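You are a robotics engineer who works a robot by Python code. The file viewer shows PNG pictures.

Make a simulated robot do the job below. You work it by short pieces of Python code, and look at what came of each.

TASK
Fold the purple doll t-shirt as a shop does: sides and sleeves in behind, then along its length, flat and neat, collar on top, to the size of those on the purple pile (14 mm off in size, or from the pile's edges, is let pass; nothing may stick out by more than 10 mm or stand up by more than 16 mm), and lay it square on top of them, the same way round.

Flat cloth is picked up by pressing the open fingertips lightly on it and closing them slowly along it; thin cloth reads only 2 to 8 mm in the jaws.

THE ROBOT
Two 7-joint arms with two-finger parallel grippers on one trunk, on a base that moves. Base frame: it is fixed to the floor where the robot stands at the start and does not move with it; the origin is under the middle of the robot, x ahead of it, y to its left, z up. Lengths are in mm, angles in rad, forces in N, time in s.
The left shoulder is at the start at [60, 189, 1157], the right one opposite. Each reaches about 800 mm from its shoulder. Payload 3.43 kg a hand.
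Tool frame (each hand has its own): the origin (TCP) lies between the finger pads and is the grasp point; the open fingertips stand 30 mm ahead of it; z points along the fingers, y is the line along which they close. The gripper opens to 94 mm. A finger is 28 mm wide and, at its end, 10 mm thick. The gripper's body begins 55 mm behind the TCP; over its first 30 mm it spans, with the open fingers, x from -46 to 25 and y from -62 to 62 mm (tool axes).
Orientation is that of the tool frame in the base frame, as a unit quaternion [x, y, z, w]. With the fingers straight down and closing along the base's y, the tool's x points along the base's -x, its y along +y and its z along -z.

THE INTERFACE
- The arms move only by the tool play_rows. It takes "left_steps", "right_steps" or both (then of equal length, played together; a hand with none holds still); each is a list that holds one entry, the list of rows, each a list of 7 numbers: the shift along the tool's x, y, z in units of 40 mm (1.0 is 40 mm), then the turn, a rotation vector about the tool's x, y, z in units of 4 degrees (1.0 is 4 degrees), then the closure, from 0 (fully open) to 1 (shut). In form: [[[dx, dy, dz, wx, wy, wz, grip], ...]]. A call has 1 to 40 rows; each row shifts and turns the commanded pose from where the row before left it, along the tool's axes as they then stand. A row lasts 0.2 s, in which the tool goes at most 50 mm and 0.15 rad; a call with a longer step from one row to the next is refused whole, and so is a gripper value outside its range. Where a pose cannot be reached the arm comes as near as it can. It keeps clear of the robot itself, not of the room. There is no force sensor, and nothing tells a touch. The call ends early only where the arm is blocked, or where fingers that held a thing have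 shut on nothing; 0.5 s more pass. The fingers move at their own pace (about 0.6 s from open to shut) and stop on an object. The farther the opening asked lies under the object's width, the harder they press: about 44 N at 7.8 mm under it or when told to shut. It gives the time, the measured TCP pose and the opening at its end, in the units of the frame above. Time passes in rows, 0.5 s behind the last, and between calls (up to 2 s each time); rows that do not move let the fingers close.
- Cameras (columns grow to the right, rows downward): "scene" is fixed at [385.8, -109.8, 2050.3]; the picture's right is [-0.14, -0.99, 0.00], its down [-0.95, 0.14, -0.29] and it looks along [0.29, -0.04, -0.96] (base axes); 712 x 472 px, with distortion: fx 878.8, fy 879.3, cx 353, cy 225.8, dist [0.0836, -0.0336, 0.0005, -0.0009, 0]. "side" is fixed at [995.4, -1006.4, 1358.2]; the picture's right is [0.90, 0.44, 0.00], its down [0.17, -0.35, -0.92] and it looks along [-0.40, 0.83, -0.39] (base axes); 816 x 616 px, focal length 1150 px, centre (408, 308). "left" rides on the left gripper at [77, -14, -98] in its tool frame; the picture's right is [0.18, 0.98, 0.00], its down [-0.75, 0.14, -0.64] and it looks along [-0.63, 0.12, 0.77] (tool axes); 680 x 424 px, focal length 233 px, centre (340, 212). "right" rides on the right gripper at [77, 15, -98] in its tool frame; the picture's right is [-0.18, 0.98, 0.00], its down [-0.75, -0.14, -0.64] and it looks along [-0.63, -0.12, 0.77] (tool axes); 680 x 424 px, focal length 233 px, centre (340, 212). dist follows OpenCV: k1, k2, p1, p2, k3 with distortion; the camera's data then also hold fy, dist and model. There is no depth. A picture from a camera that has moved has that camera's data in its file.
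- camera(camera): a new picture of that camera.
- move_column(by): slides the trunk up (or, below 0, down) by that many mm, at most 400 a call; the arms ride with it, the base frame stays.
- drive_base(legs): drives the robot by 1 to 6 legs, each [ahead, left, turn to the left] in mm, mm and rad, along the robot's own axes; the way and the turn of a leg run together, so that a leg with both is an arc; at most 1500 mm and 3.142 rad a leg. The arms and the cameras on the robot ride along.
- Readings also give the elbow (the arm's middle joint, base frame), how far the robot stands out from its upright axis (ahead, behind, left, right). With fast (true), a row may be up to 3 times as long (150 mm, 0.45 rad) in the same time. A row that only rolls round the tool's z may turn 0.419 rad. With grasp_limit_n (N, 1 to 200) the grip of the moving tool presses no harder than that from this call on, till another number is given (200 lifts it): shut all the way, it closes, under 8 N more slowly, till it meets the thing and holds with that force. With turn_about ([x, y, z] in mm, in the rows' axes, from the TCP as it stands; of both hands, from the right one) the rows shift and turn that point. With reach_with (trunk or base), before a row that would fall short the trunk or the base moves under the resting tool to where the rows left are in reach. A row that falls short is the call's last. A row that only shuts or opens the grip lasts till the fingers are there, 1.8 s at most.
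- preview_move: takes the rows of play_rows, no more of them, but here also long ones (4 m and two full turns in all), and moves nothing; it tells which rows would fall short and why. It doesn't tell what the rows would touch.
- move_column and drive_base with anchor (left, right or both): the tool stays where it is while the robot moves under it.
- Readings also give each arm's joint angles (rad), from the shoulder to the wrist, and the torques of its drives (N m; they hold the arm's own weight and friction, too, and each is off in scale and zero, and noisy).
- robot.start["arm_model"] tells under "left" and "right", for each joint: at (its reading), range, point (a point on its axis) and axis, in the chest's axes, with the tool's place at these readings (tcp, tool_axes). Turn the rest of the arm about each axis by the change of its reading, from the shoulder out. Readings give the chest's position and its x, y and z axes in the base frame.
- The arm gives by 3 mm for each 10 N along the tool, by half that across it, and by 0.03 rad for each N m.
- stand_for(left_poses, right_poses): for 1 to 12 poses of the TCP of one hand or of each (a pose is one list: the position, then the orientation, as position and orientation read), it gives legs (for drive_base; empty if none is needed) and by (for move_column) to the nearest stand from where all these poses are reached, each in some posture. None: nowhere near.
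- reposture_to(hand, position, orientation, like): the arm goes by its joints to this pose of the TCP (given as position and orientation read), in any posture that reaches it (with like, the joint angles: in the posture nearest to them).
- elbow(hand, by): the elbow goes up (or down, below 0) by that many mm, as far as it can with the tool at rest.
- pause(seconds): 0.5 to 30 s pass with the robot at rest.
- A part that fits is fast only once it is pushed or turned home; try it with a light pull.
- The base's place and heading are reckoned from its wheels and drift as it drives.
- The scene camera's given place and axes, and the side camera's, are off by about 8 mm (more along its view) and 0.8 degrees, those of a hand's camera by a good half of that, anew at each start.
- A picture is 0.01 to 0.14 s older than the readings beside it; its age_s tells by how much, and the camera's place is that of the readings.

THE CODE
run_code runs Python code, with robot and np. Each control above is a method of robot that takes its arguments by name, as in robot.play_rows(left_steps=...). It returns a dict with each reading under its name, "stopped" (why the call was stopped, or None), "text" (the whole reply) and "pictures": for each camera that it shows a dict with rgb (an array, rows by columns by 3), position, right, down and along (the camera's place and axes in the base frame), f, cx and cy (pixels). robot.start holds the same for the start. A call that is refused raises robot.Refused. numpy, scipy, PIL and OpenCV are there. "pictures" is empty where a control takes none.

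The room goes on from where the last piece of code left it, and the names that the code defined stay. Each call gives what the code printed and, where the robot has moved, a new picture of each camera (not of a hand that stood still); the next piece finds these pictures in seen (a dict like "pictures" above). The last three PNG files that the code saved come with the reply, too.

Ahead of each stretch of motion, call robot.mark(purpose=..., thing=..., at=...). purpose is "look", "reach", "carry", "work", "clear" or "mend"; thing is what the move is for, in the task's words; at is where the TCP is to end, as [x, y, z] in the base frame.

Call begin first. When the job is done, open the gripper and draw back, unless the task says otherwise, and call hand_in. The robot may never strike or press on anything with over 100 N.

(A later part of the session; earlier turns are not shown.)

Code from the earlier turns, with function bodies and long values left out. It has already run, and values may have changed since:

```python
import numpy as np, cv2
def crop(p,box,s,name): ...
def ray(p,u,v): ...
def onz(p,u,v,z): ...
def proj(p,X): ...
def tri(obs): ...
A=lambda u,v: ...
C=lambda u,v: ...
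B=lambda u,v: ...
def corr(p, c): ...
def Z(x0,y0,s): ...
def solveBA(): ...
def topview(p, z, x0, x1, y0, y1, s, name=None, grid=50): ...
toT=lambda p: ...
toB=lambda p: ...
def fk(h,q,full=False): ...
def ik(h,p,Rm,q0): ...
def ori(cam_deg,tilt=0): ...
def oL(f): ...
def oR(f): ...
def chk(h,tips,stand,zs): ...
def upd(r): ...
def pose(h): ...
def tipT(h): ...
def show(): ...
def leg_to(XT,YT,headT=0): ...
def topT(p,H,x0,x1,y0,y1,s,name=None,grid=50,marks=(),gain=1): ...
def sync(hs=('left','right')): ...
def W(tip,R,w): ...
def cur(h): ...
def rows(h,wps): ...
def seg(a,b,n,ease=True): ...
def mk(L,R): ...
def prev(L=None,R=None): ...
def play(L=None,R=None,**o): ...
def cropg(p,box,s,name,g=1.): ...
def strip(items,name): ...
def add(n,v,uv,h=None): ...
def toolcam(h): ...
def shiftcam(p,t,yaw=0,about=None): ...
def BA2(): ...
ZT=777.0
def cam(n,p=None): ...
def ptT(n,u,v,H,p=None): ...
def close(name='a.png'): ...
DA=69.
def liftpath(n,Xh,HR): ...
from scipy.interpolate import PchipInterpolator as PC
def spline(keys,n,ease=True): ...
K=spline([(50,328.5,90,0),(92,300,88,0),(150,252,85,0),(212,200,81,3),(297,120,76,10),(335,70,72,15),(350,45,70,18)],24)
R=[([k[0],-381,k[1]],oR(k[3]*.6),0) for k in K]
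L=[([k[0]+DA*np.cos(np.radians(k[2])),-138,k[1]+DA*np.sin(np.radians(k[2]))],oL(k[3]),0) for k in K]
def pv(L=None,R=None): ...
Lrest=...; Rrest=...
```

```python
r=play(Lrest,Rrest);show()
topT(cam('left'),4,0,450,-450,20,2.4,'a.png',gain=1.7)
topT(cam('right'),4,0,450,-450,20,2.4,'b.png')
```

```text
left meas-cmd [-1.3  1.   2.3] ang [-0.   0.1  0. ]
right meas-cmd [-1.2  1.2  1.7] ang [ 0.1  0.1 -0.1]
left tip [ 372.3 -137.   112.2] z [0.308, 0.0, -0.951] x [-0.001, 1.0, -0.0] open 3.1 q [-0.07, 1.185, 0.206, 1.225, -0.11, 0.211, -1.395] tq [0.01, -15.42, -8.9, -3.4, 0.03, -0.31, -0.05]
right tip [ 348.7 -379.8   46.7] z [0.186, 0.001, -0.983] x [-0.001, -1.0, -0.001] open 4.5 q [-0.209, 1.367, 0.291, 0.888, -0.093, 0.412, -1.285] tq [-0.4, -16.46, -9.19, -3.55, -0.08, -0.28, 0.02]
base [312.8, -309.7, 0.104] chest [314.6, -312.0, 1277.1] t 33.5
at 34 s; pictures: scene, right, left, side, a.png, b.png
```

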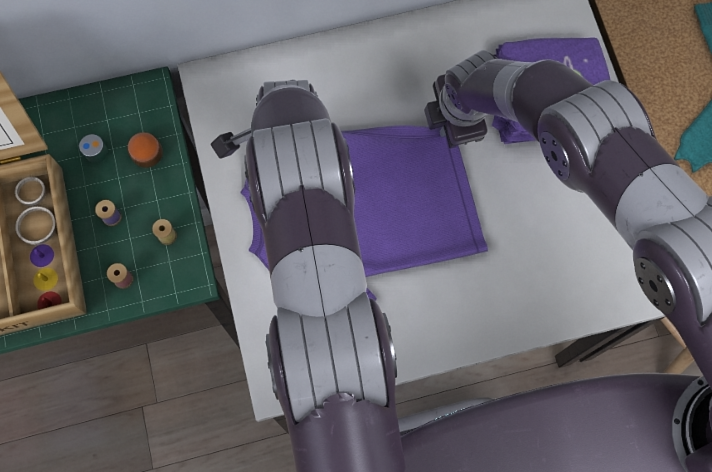

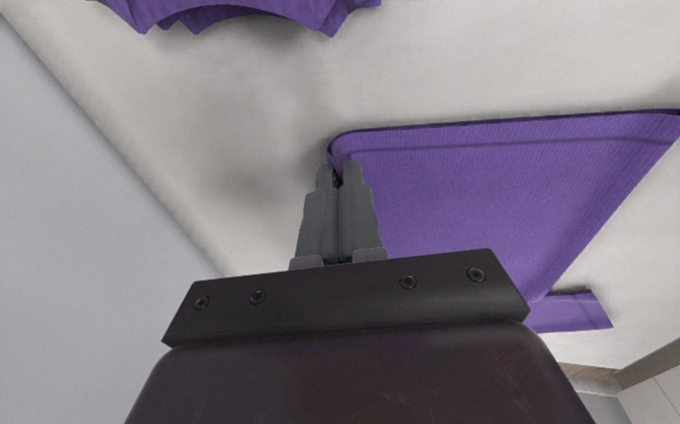

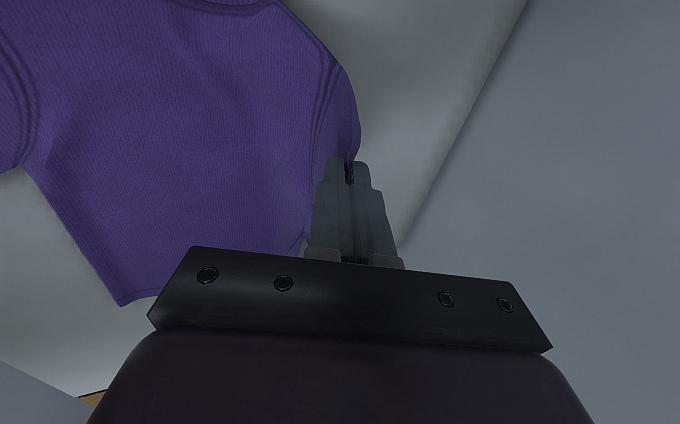

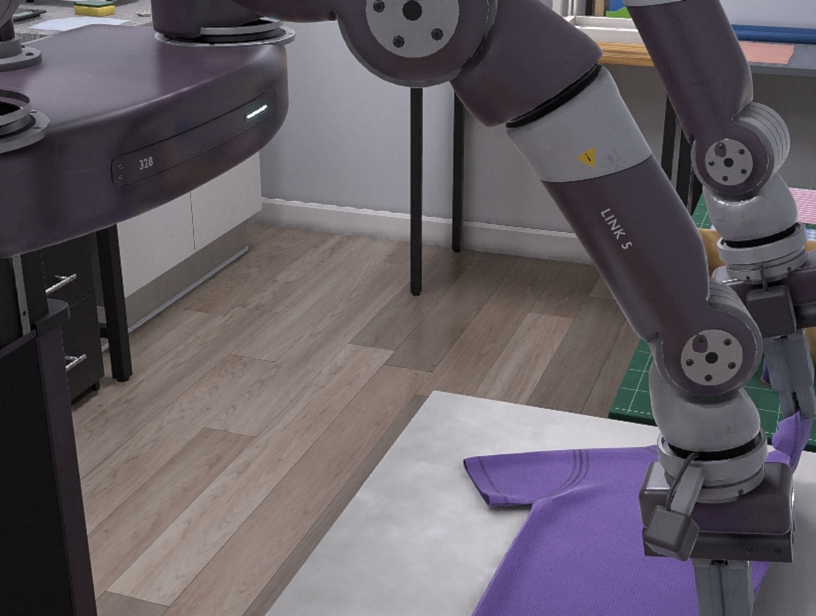

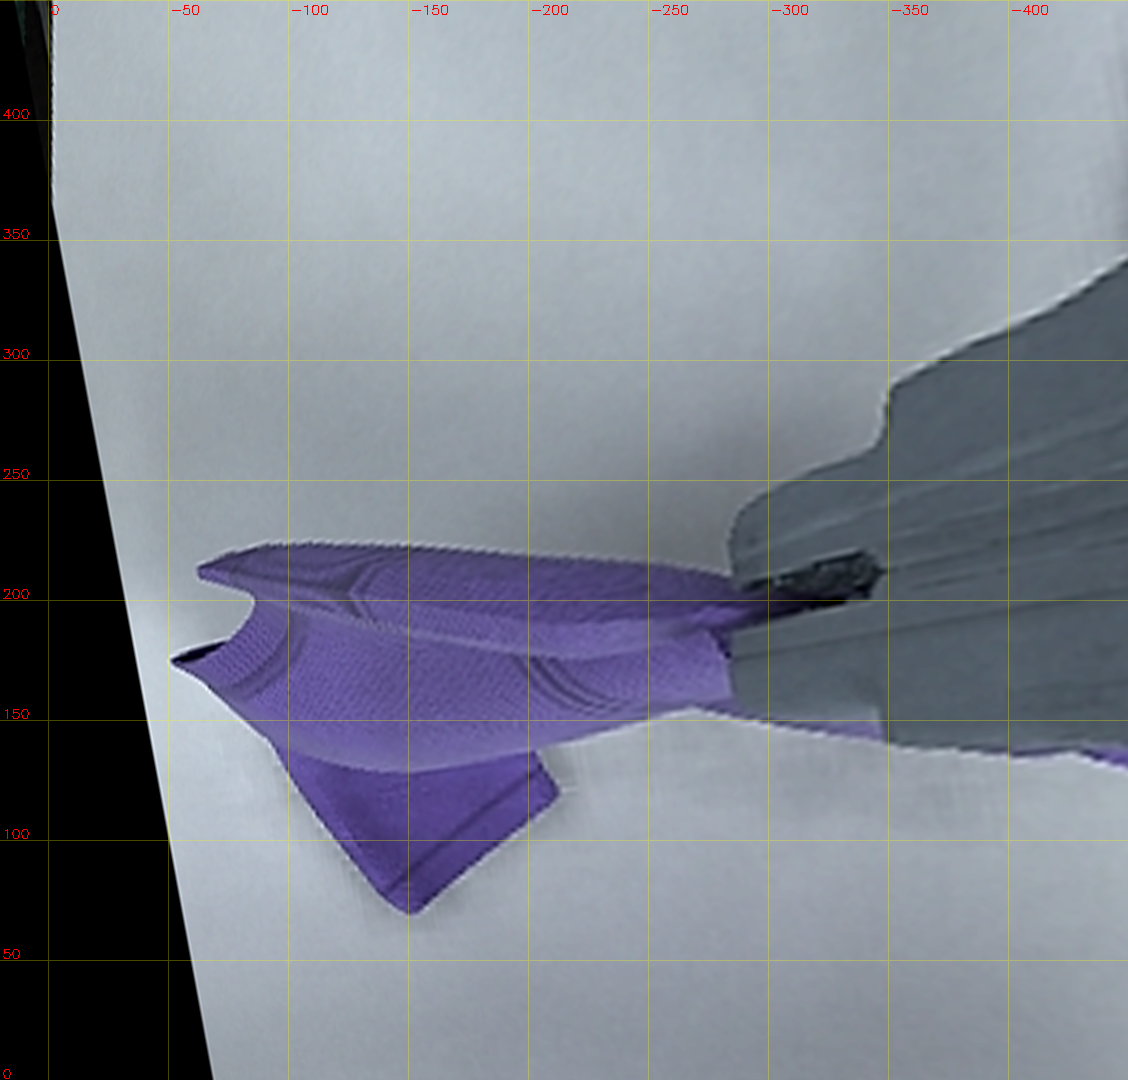

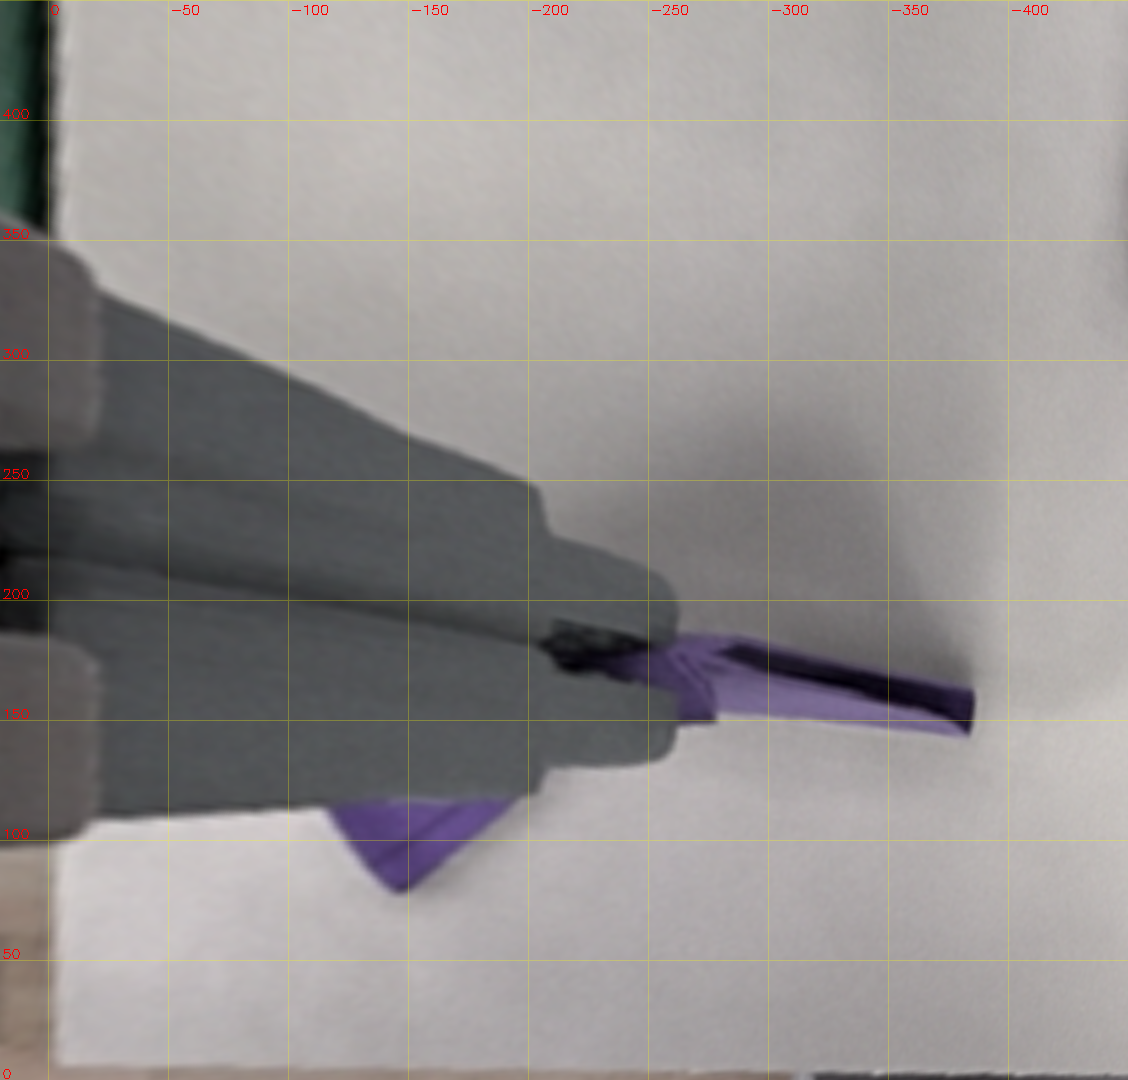

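```python
P3=dict(seen)
topT(cam('left'),4,40,420,-450,0,2.6,'a.png',gain=1.7)
topT(cam('scene'),4,40,420,-450,0,2.6,'b.png')
cropg(seen['right'],(300,80,680,340),3,'c.png',.8)
```

```text
at 34 s; pictures: a.png, b.png, c.png
```

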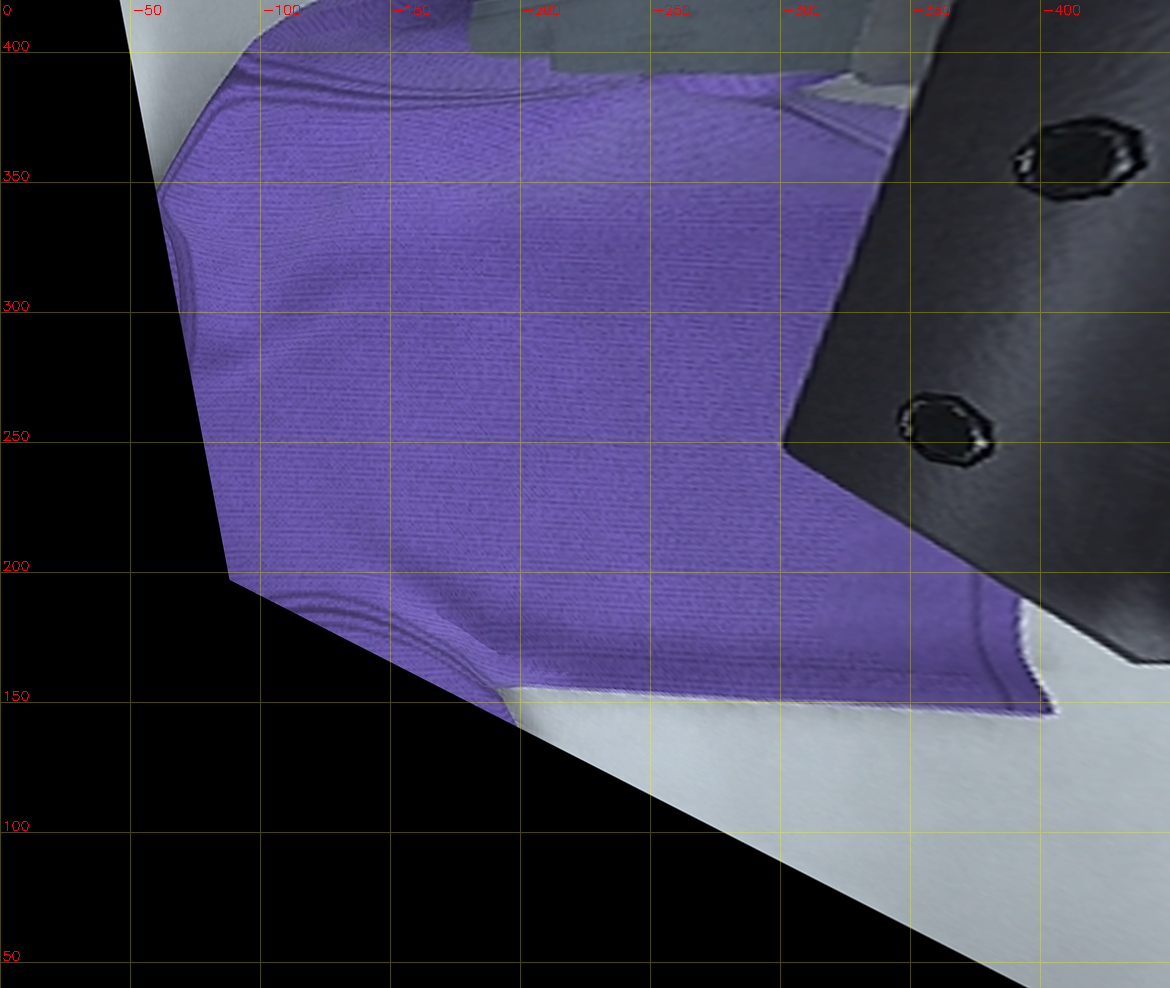

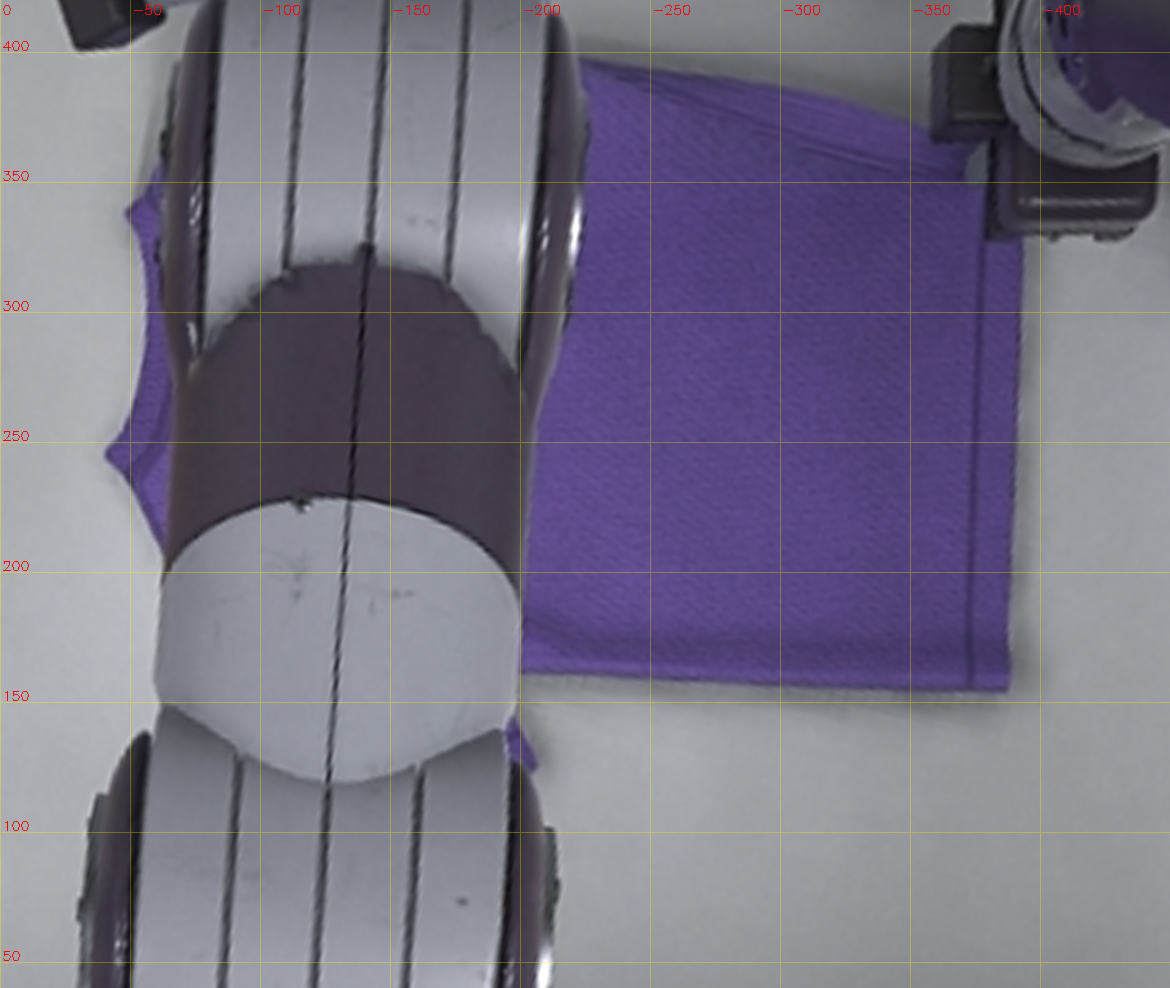

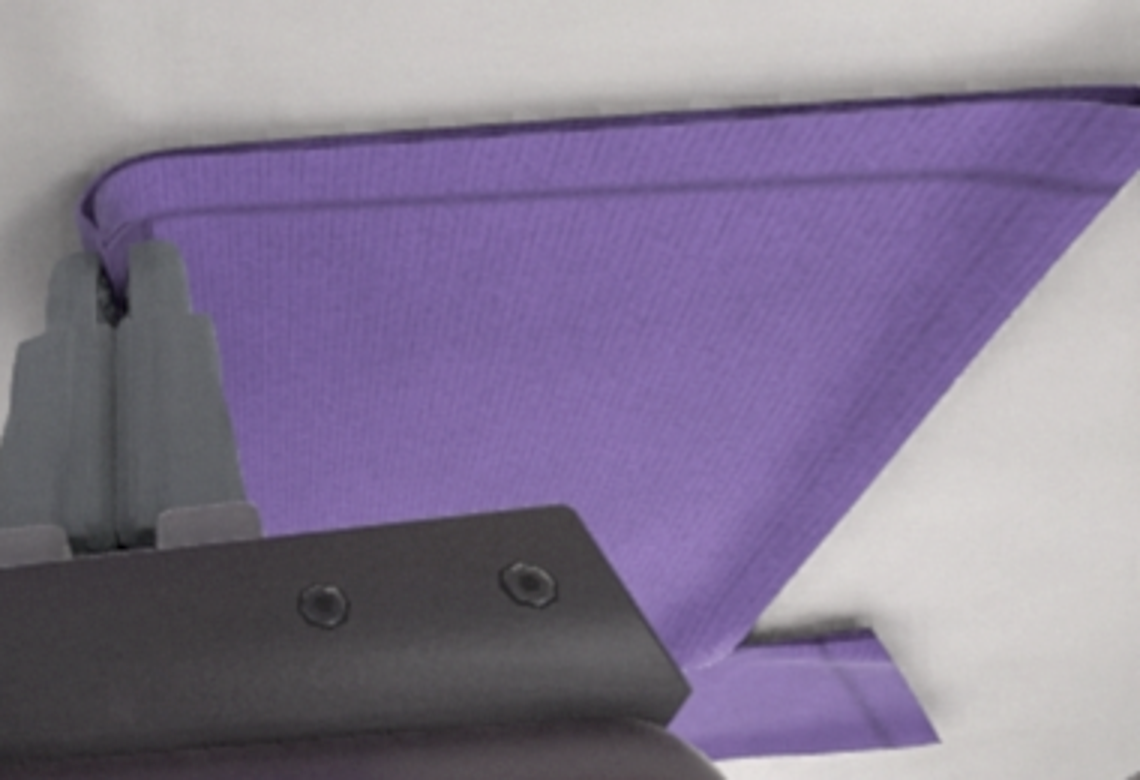

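```python
robot.mark(purpose='work',thing='fold the far side and sleeve in',at=toB([283,-138,ZT+44]).tolist())
t0=cur('left')[0]
KL=spline([(t0[0],t0[2],18),(353,98,22),(325,72,26),(308,52,28)],7)
KR=spline([(350,45,10.8),(348,36,10),(346,28,10)],7)
L=[([k[0],-138,k[1]],oL(k[2]),0) for k in KL];R=[([k[0],-381.5,k[1]],oR(k[2]),0) for k in KR]
r=play(L,R);show()
```

```text
left meas-cmd [-1.2  1.5  2.2] ang [-0.2 -0.   0. ]
right meas-cmd [-1.6  1.3  1.8] ang [ 0.3 -0.1 -0.1]
left tip [ 306.8 -136.6   54.2] z [0.47, -0.003, -0.883] x [-0.0, 1.0, -0.004] open 3.1 q [-0.087, 0.789, 1.531, 0.291, -0.77, 0.058, -0.721] tq [-0.02, -11.58, -6.73, -3.37, 0.09, -0.4, -0.09]
right tip [ 344.5 -380.    29.8] z [0.175, 0.004, -0.985] x [-0.001, -1.0, -0.005] open 4.5 q [-0.208, 1.424, 0.279, 0.848, -0.08, 0.415, -1.295] tq [-0.46, -16.37, -9.02, -3.62, -0.09, -0.24, 0.03]
base [312.8, -309.7, 0.104] chest [314.2, -312.0, 1277.1] t 35.4
at 35 s; pictures: scene, right, left, side
```

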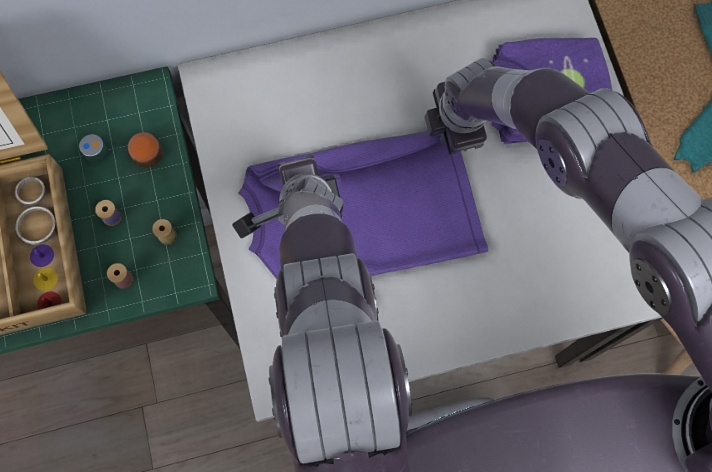

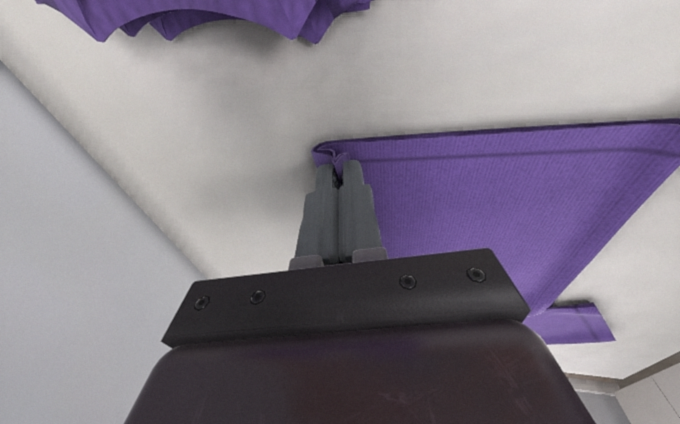

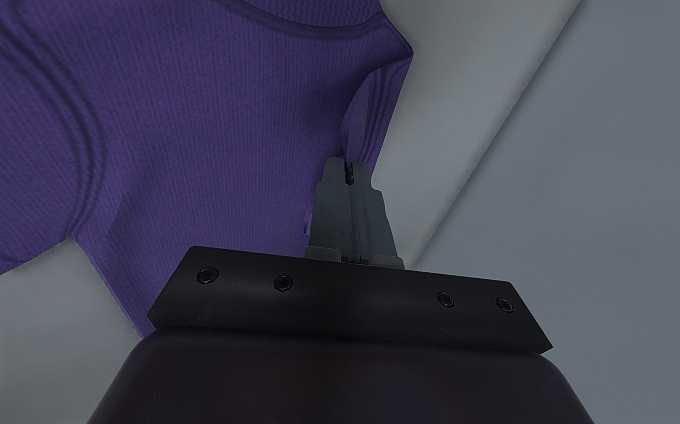

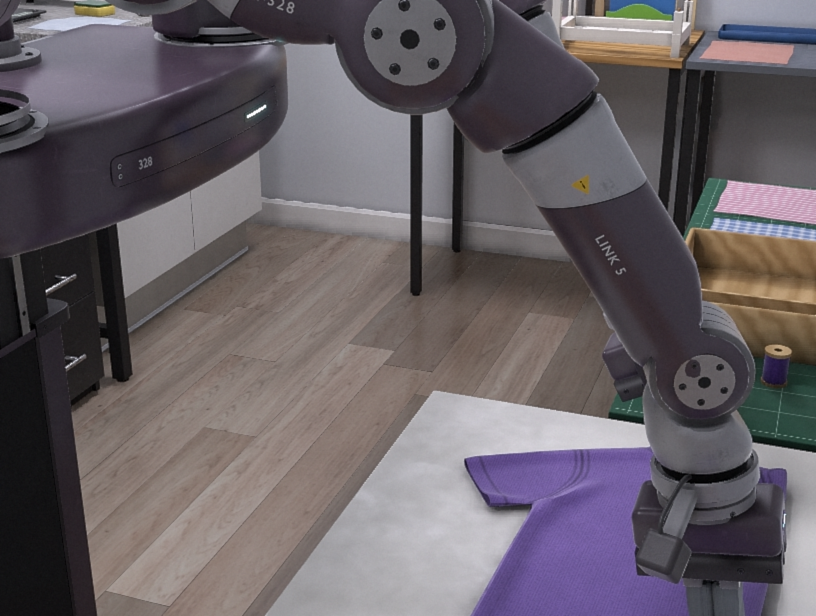

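```python
topT(cam('scene'),10,120,420,-430,-20,3,'a.png',grid=20,gain=1.3)
cropg(seen['left'],(230,0,450,270),4,'b.png',.6)
cropg(seen['right'],(280,110,420,210),8,'c.png',.7)
```

```text
at 35 s; pictures: a.png, b.png, c.png
```

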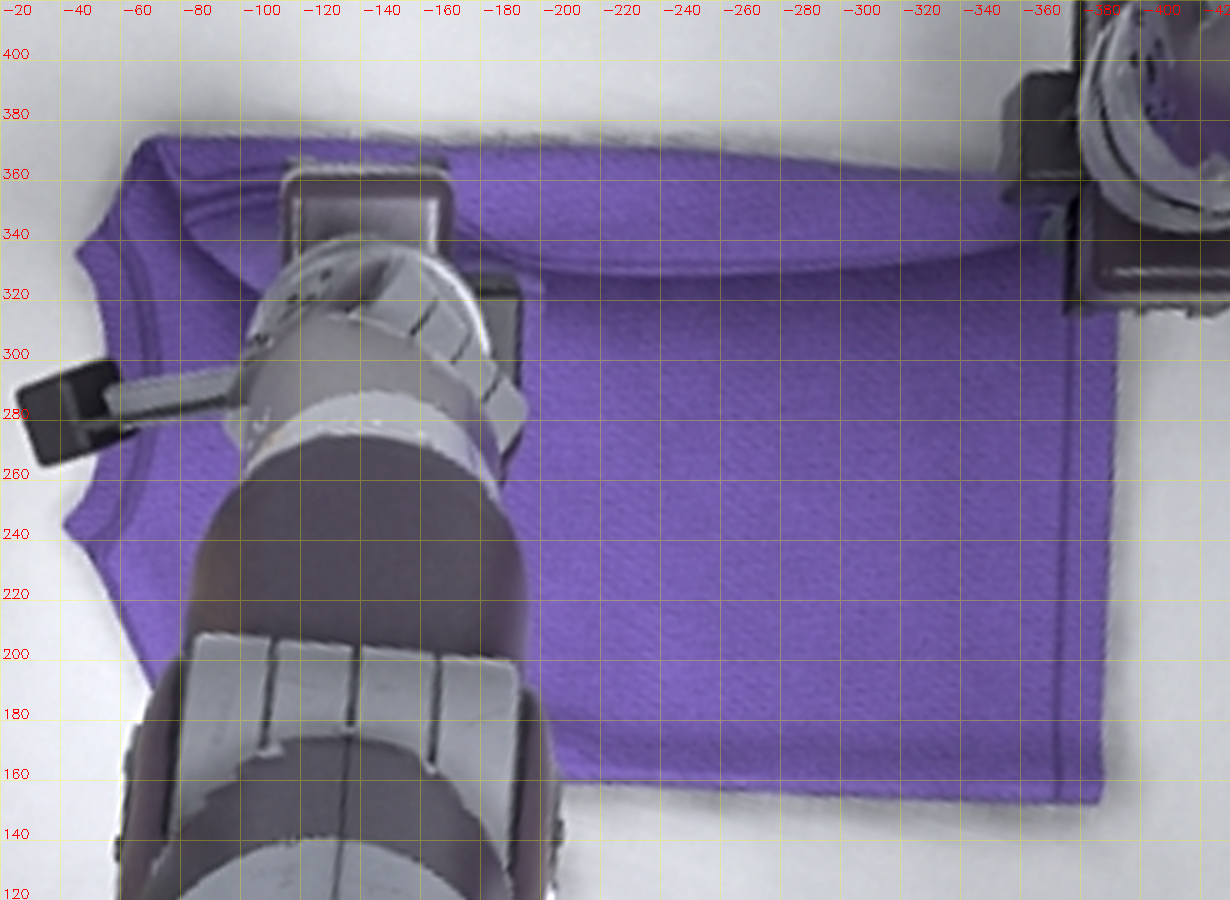

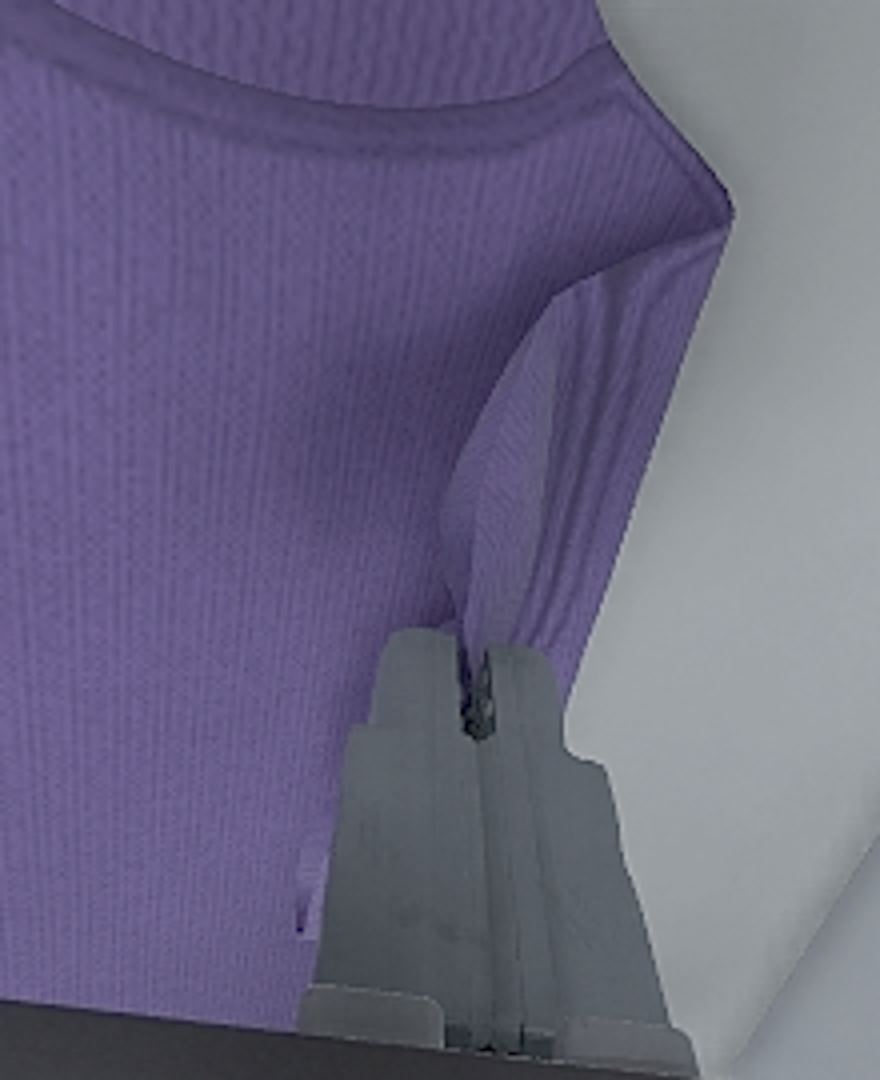

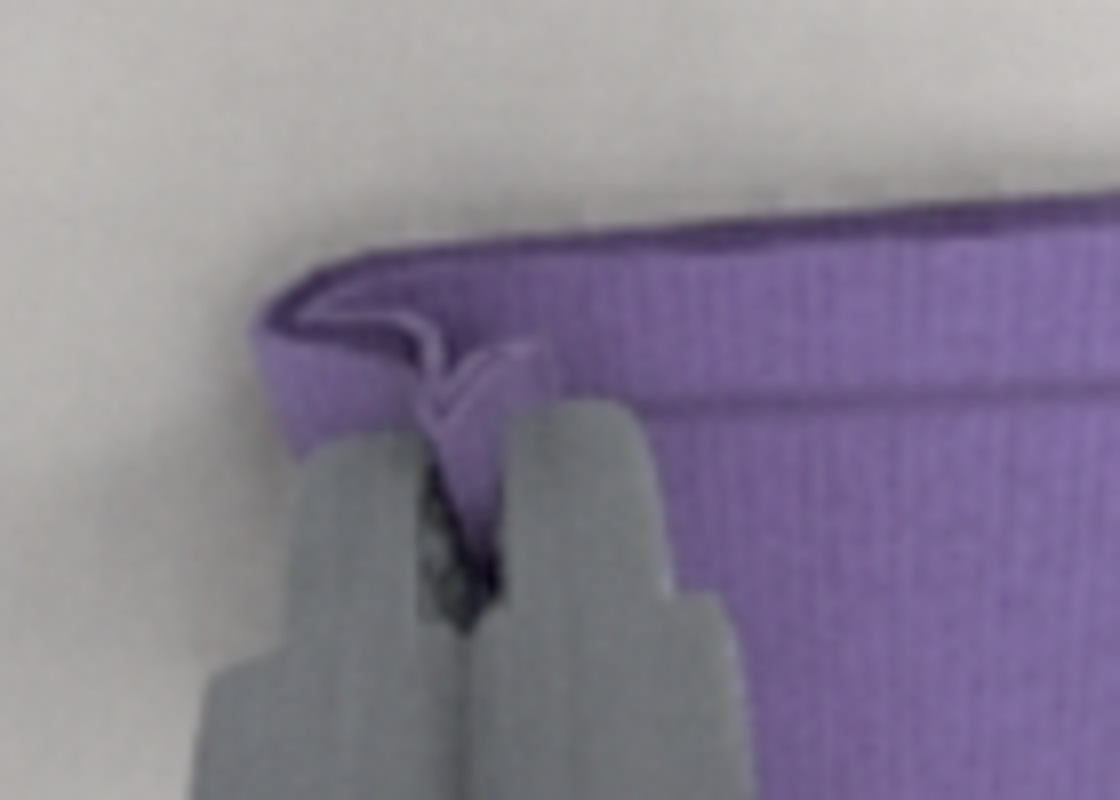

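```python
KL=spline([(308,52,28),(290,32,28),(277,13,25)],6)
KR=spline([(346,28,10),(342,22,9),(339.5,14,8)],6)
L=[([k[0],-138,k[1]],oL(k[2]),0) for k in KL];R=[([k[0],-381.5,k[1]],oR(k[2]),0) for k in KR]
r=play(L,R);show()
def snap():
    global seen
    seen={n:robot.camera(camera=n)['pictures'][n] for n in('scene','side','left','right')}
snap()
topT(cam('scene'),10,120,420,-430,-20,3,'a.png',grid=20,gain=1.3)
strip([(seen['left'],(220,20,460,260),3,.6),(seen['right'],(280,110,400,230),6,.7)],'b.png')
```

```text
left meas-cmd [-0.8  1.5  1.4] ang [ 0.1 -0.  -0. ]
right meas-cmd [-0.9  1.3  2. ] ang [ 0.1  0.  -0.1]
left tip [ 276.2 -136.5   14.4] z [0.423, 0.001, -0.906] x [0.001, 1.0, 0.002] open 3.1 q [-0.094, 0.906, 1.564, 0.194, -0.782, 0.061, -0.703] tq [0.09, -11.42, -5.06, -3.53, -0.01, -0.28, 0.0]
right tip [ 338.6 -380.2   16. ] z [0.139, 0.001, -0.99] x [-0.002, -1.0, -0.001] open 4.9 q [-0.208, 1.489, 0.248, 0.798, -0.061, 0.468, -1.312] tq [-0.98, -16.38, -8.7, -3.27, -0.15, -0.27, 0.04]
base [312.8, -309.7, 0.104] chest [314.5, -312.1, 1277.1] t 37.3
at 37 s; pictures: scene, right, left, side, a.png, b.png
```

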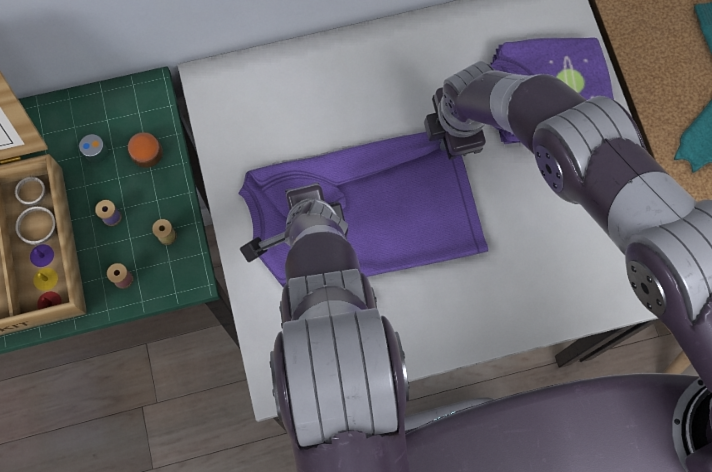

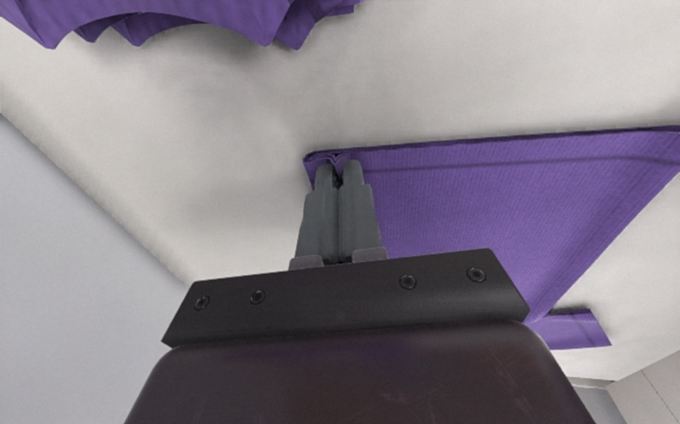

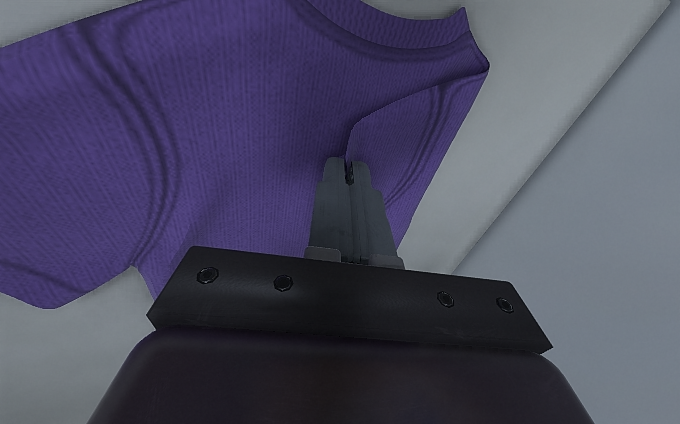

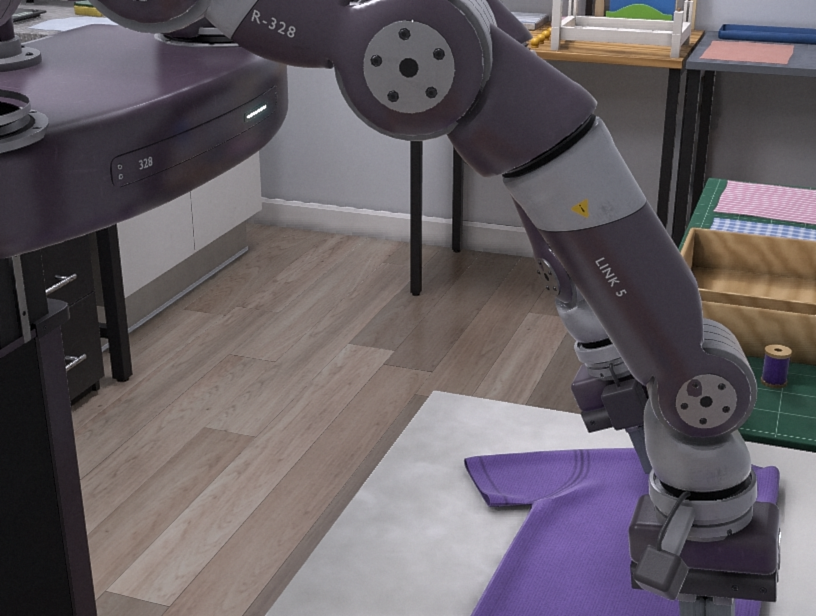

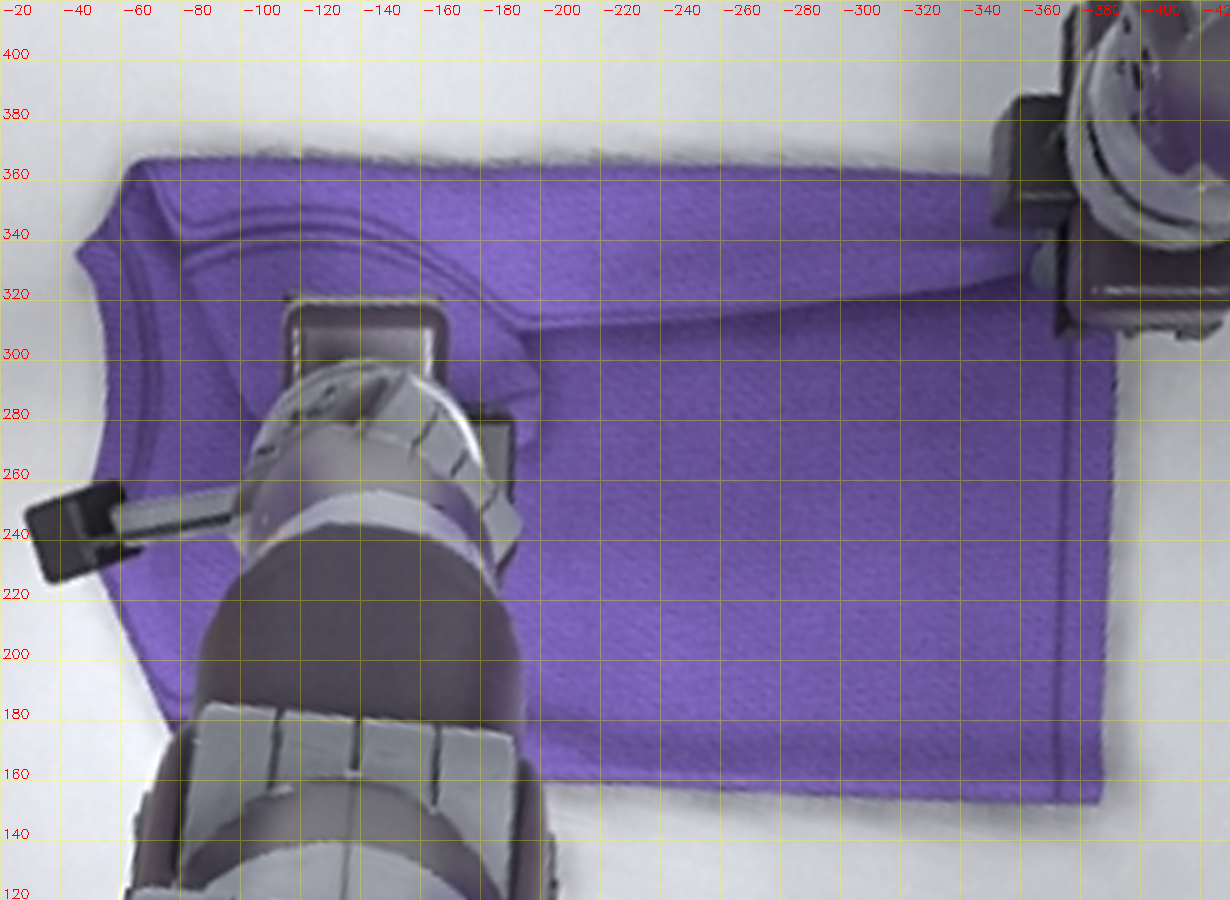

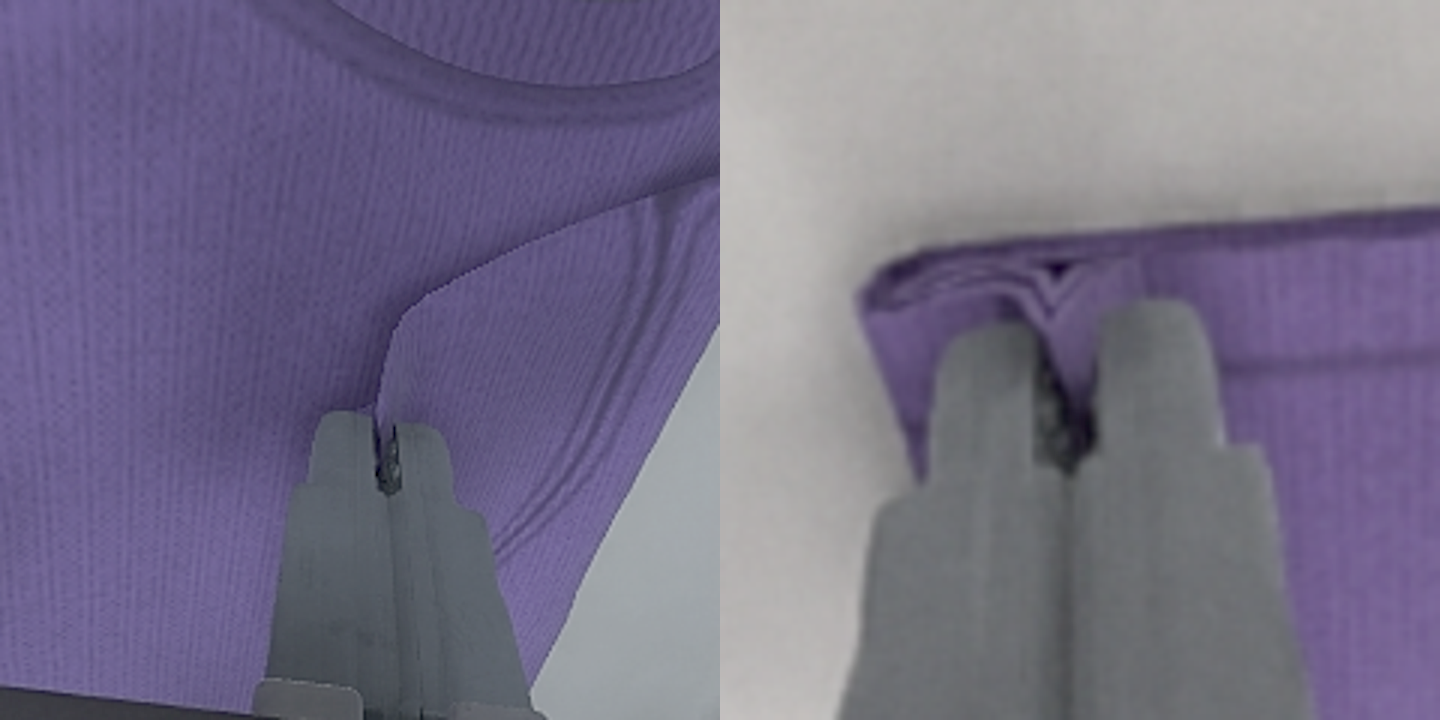

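```python
L=[([274,-138,12.5],oL(20),0),([272.5,-138,12],oL(15),0),([270,-138,12],oL(12),10),([265,-138,12],oL(10),20),([260,-138,13],oL(8),30),([257,-138,16],oL(6),38)]
R=[([337.5,-381.5,12.5],oR(7),0),([336,-381.5,11.5],oR(6),0),([333.5,-381.5,11.5],oR(5),10),([329,-381.5,11.5],oR(4),19),([324.5,-381.5,12.5],oR(3),28),([322,-381.5,16],oR(2),34)]
L+=seg(L[-1],([235,-138,50],oL(0),38),3,False);R+=seg(R[-1],([300,-379,50],oR(0),34),3,False)
L+=seg(L[-1],([120,-136,90],oL(0),38),5);R+=seg(R[-1],([185,-372,90],oR(0),34),5)
if pv(L,R):
    robot.mark(purpose='clear',thing='far side and sleeve',at=W(*L[-1])[0].tolist())
    r=play(L,R);show();snap()
    topT(cam('left'),6,40,420,-450,0,2.6,'a.png',grid=20,gain=1.7)
    topT(cam('right'),6,40,420,-450,0,2.6,'b.png',grid=20,gain=1.1)
    topT(cam('scene'),8,40,420,-450,0,2.6,'c.png',grid=20,gain=1.3)
```

```text
every row is in reach
left meas-cmd [-1.3  1.5  2.5] ang [0. 0. 0.]
right meas-cmd [-2.2  0.9  2.5] ang [-0.  -0.2 -0.1]
left tip [ 118.7 -134.5   92.5] z [0.0, 0.0, -1.0] x [-0.001, 1.0, 0.0] open 37.4 q [-0.106, 1.07, 0.136, 2.08, 0.002, -0.147, -1.461] tq [0.33, -11.19, -5.41, 0.0, -0.03, 0.07, 0.0]
right tip [ 182.8 -371.1   92.5] z [0.003, -0.0, -1.0] x [-0.002, -1.0, 0.0] open 33.6 q [-0.298, 0.878, 0.578, 1.471, 0.0, 0.209, -1.274] tq [-0.34, -12.9, -7.88, -2.0, 0.03, 0.0, 0.0]
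base [312.8, -309.7, 0.104] chest [313.3, -312.2, 1277.2] t 40.6
at 41 s; pictures: scene, right, left, side, a.png, b.png, c.png
```

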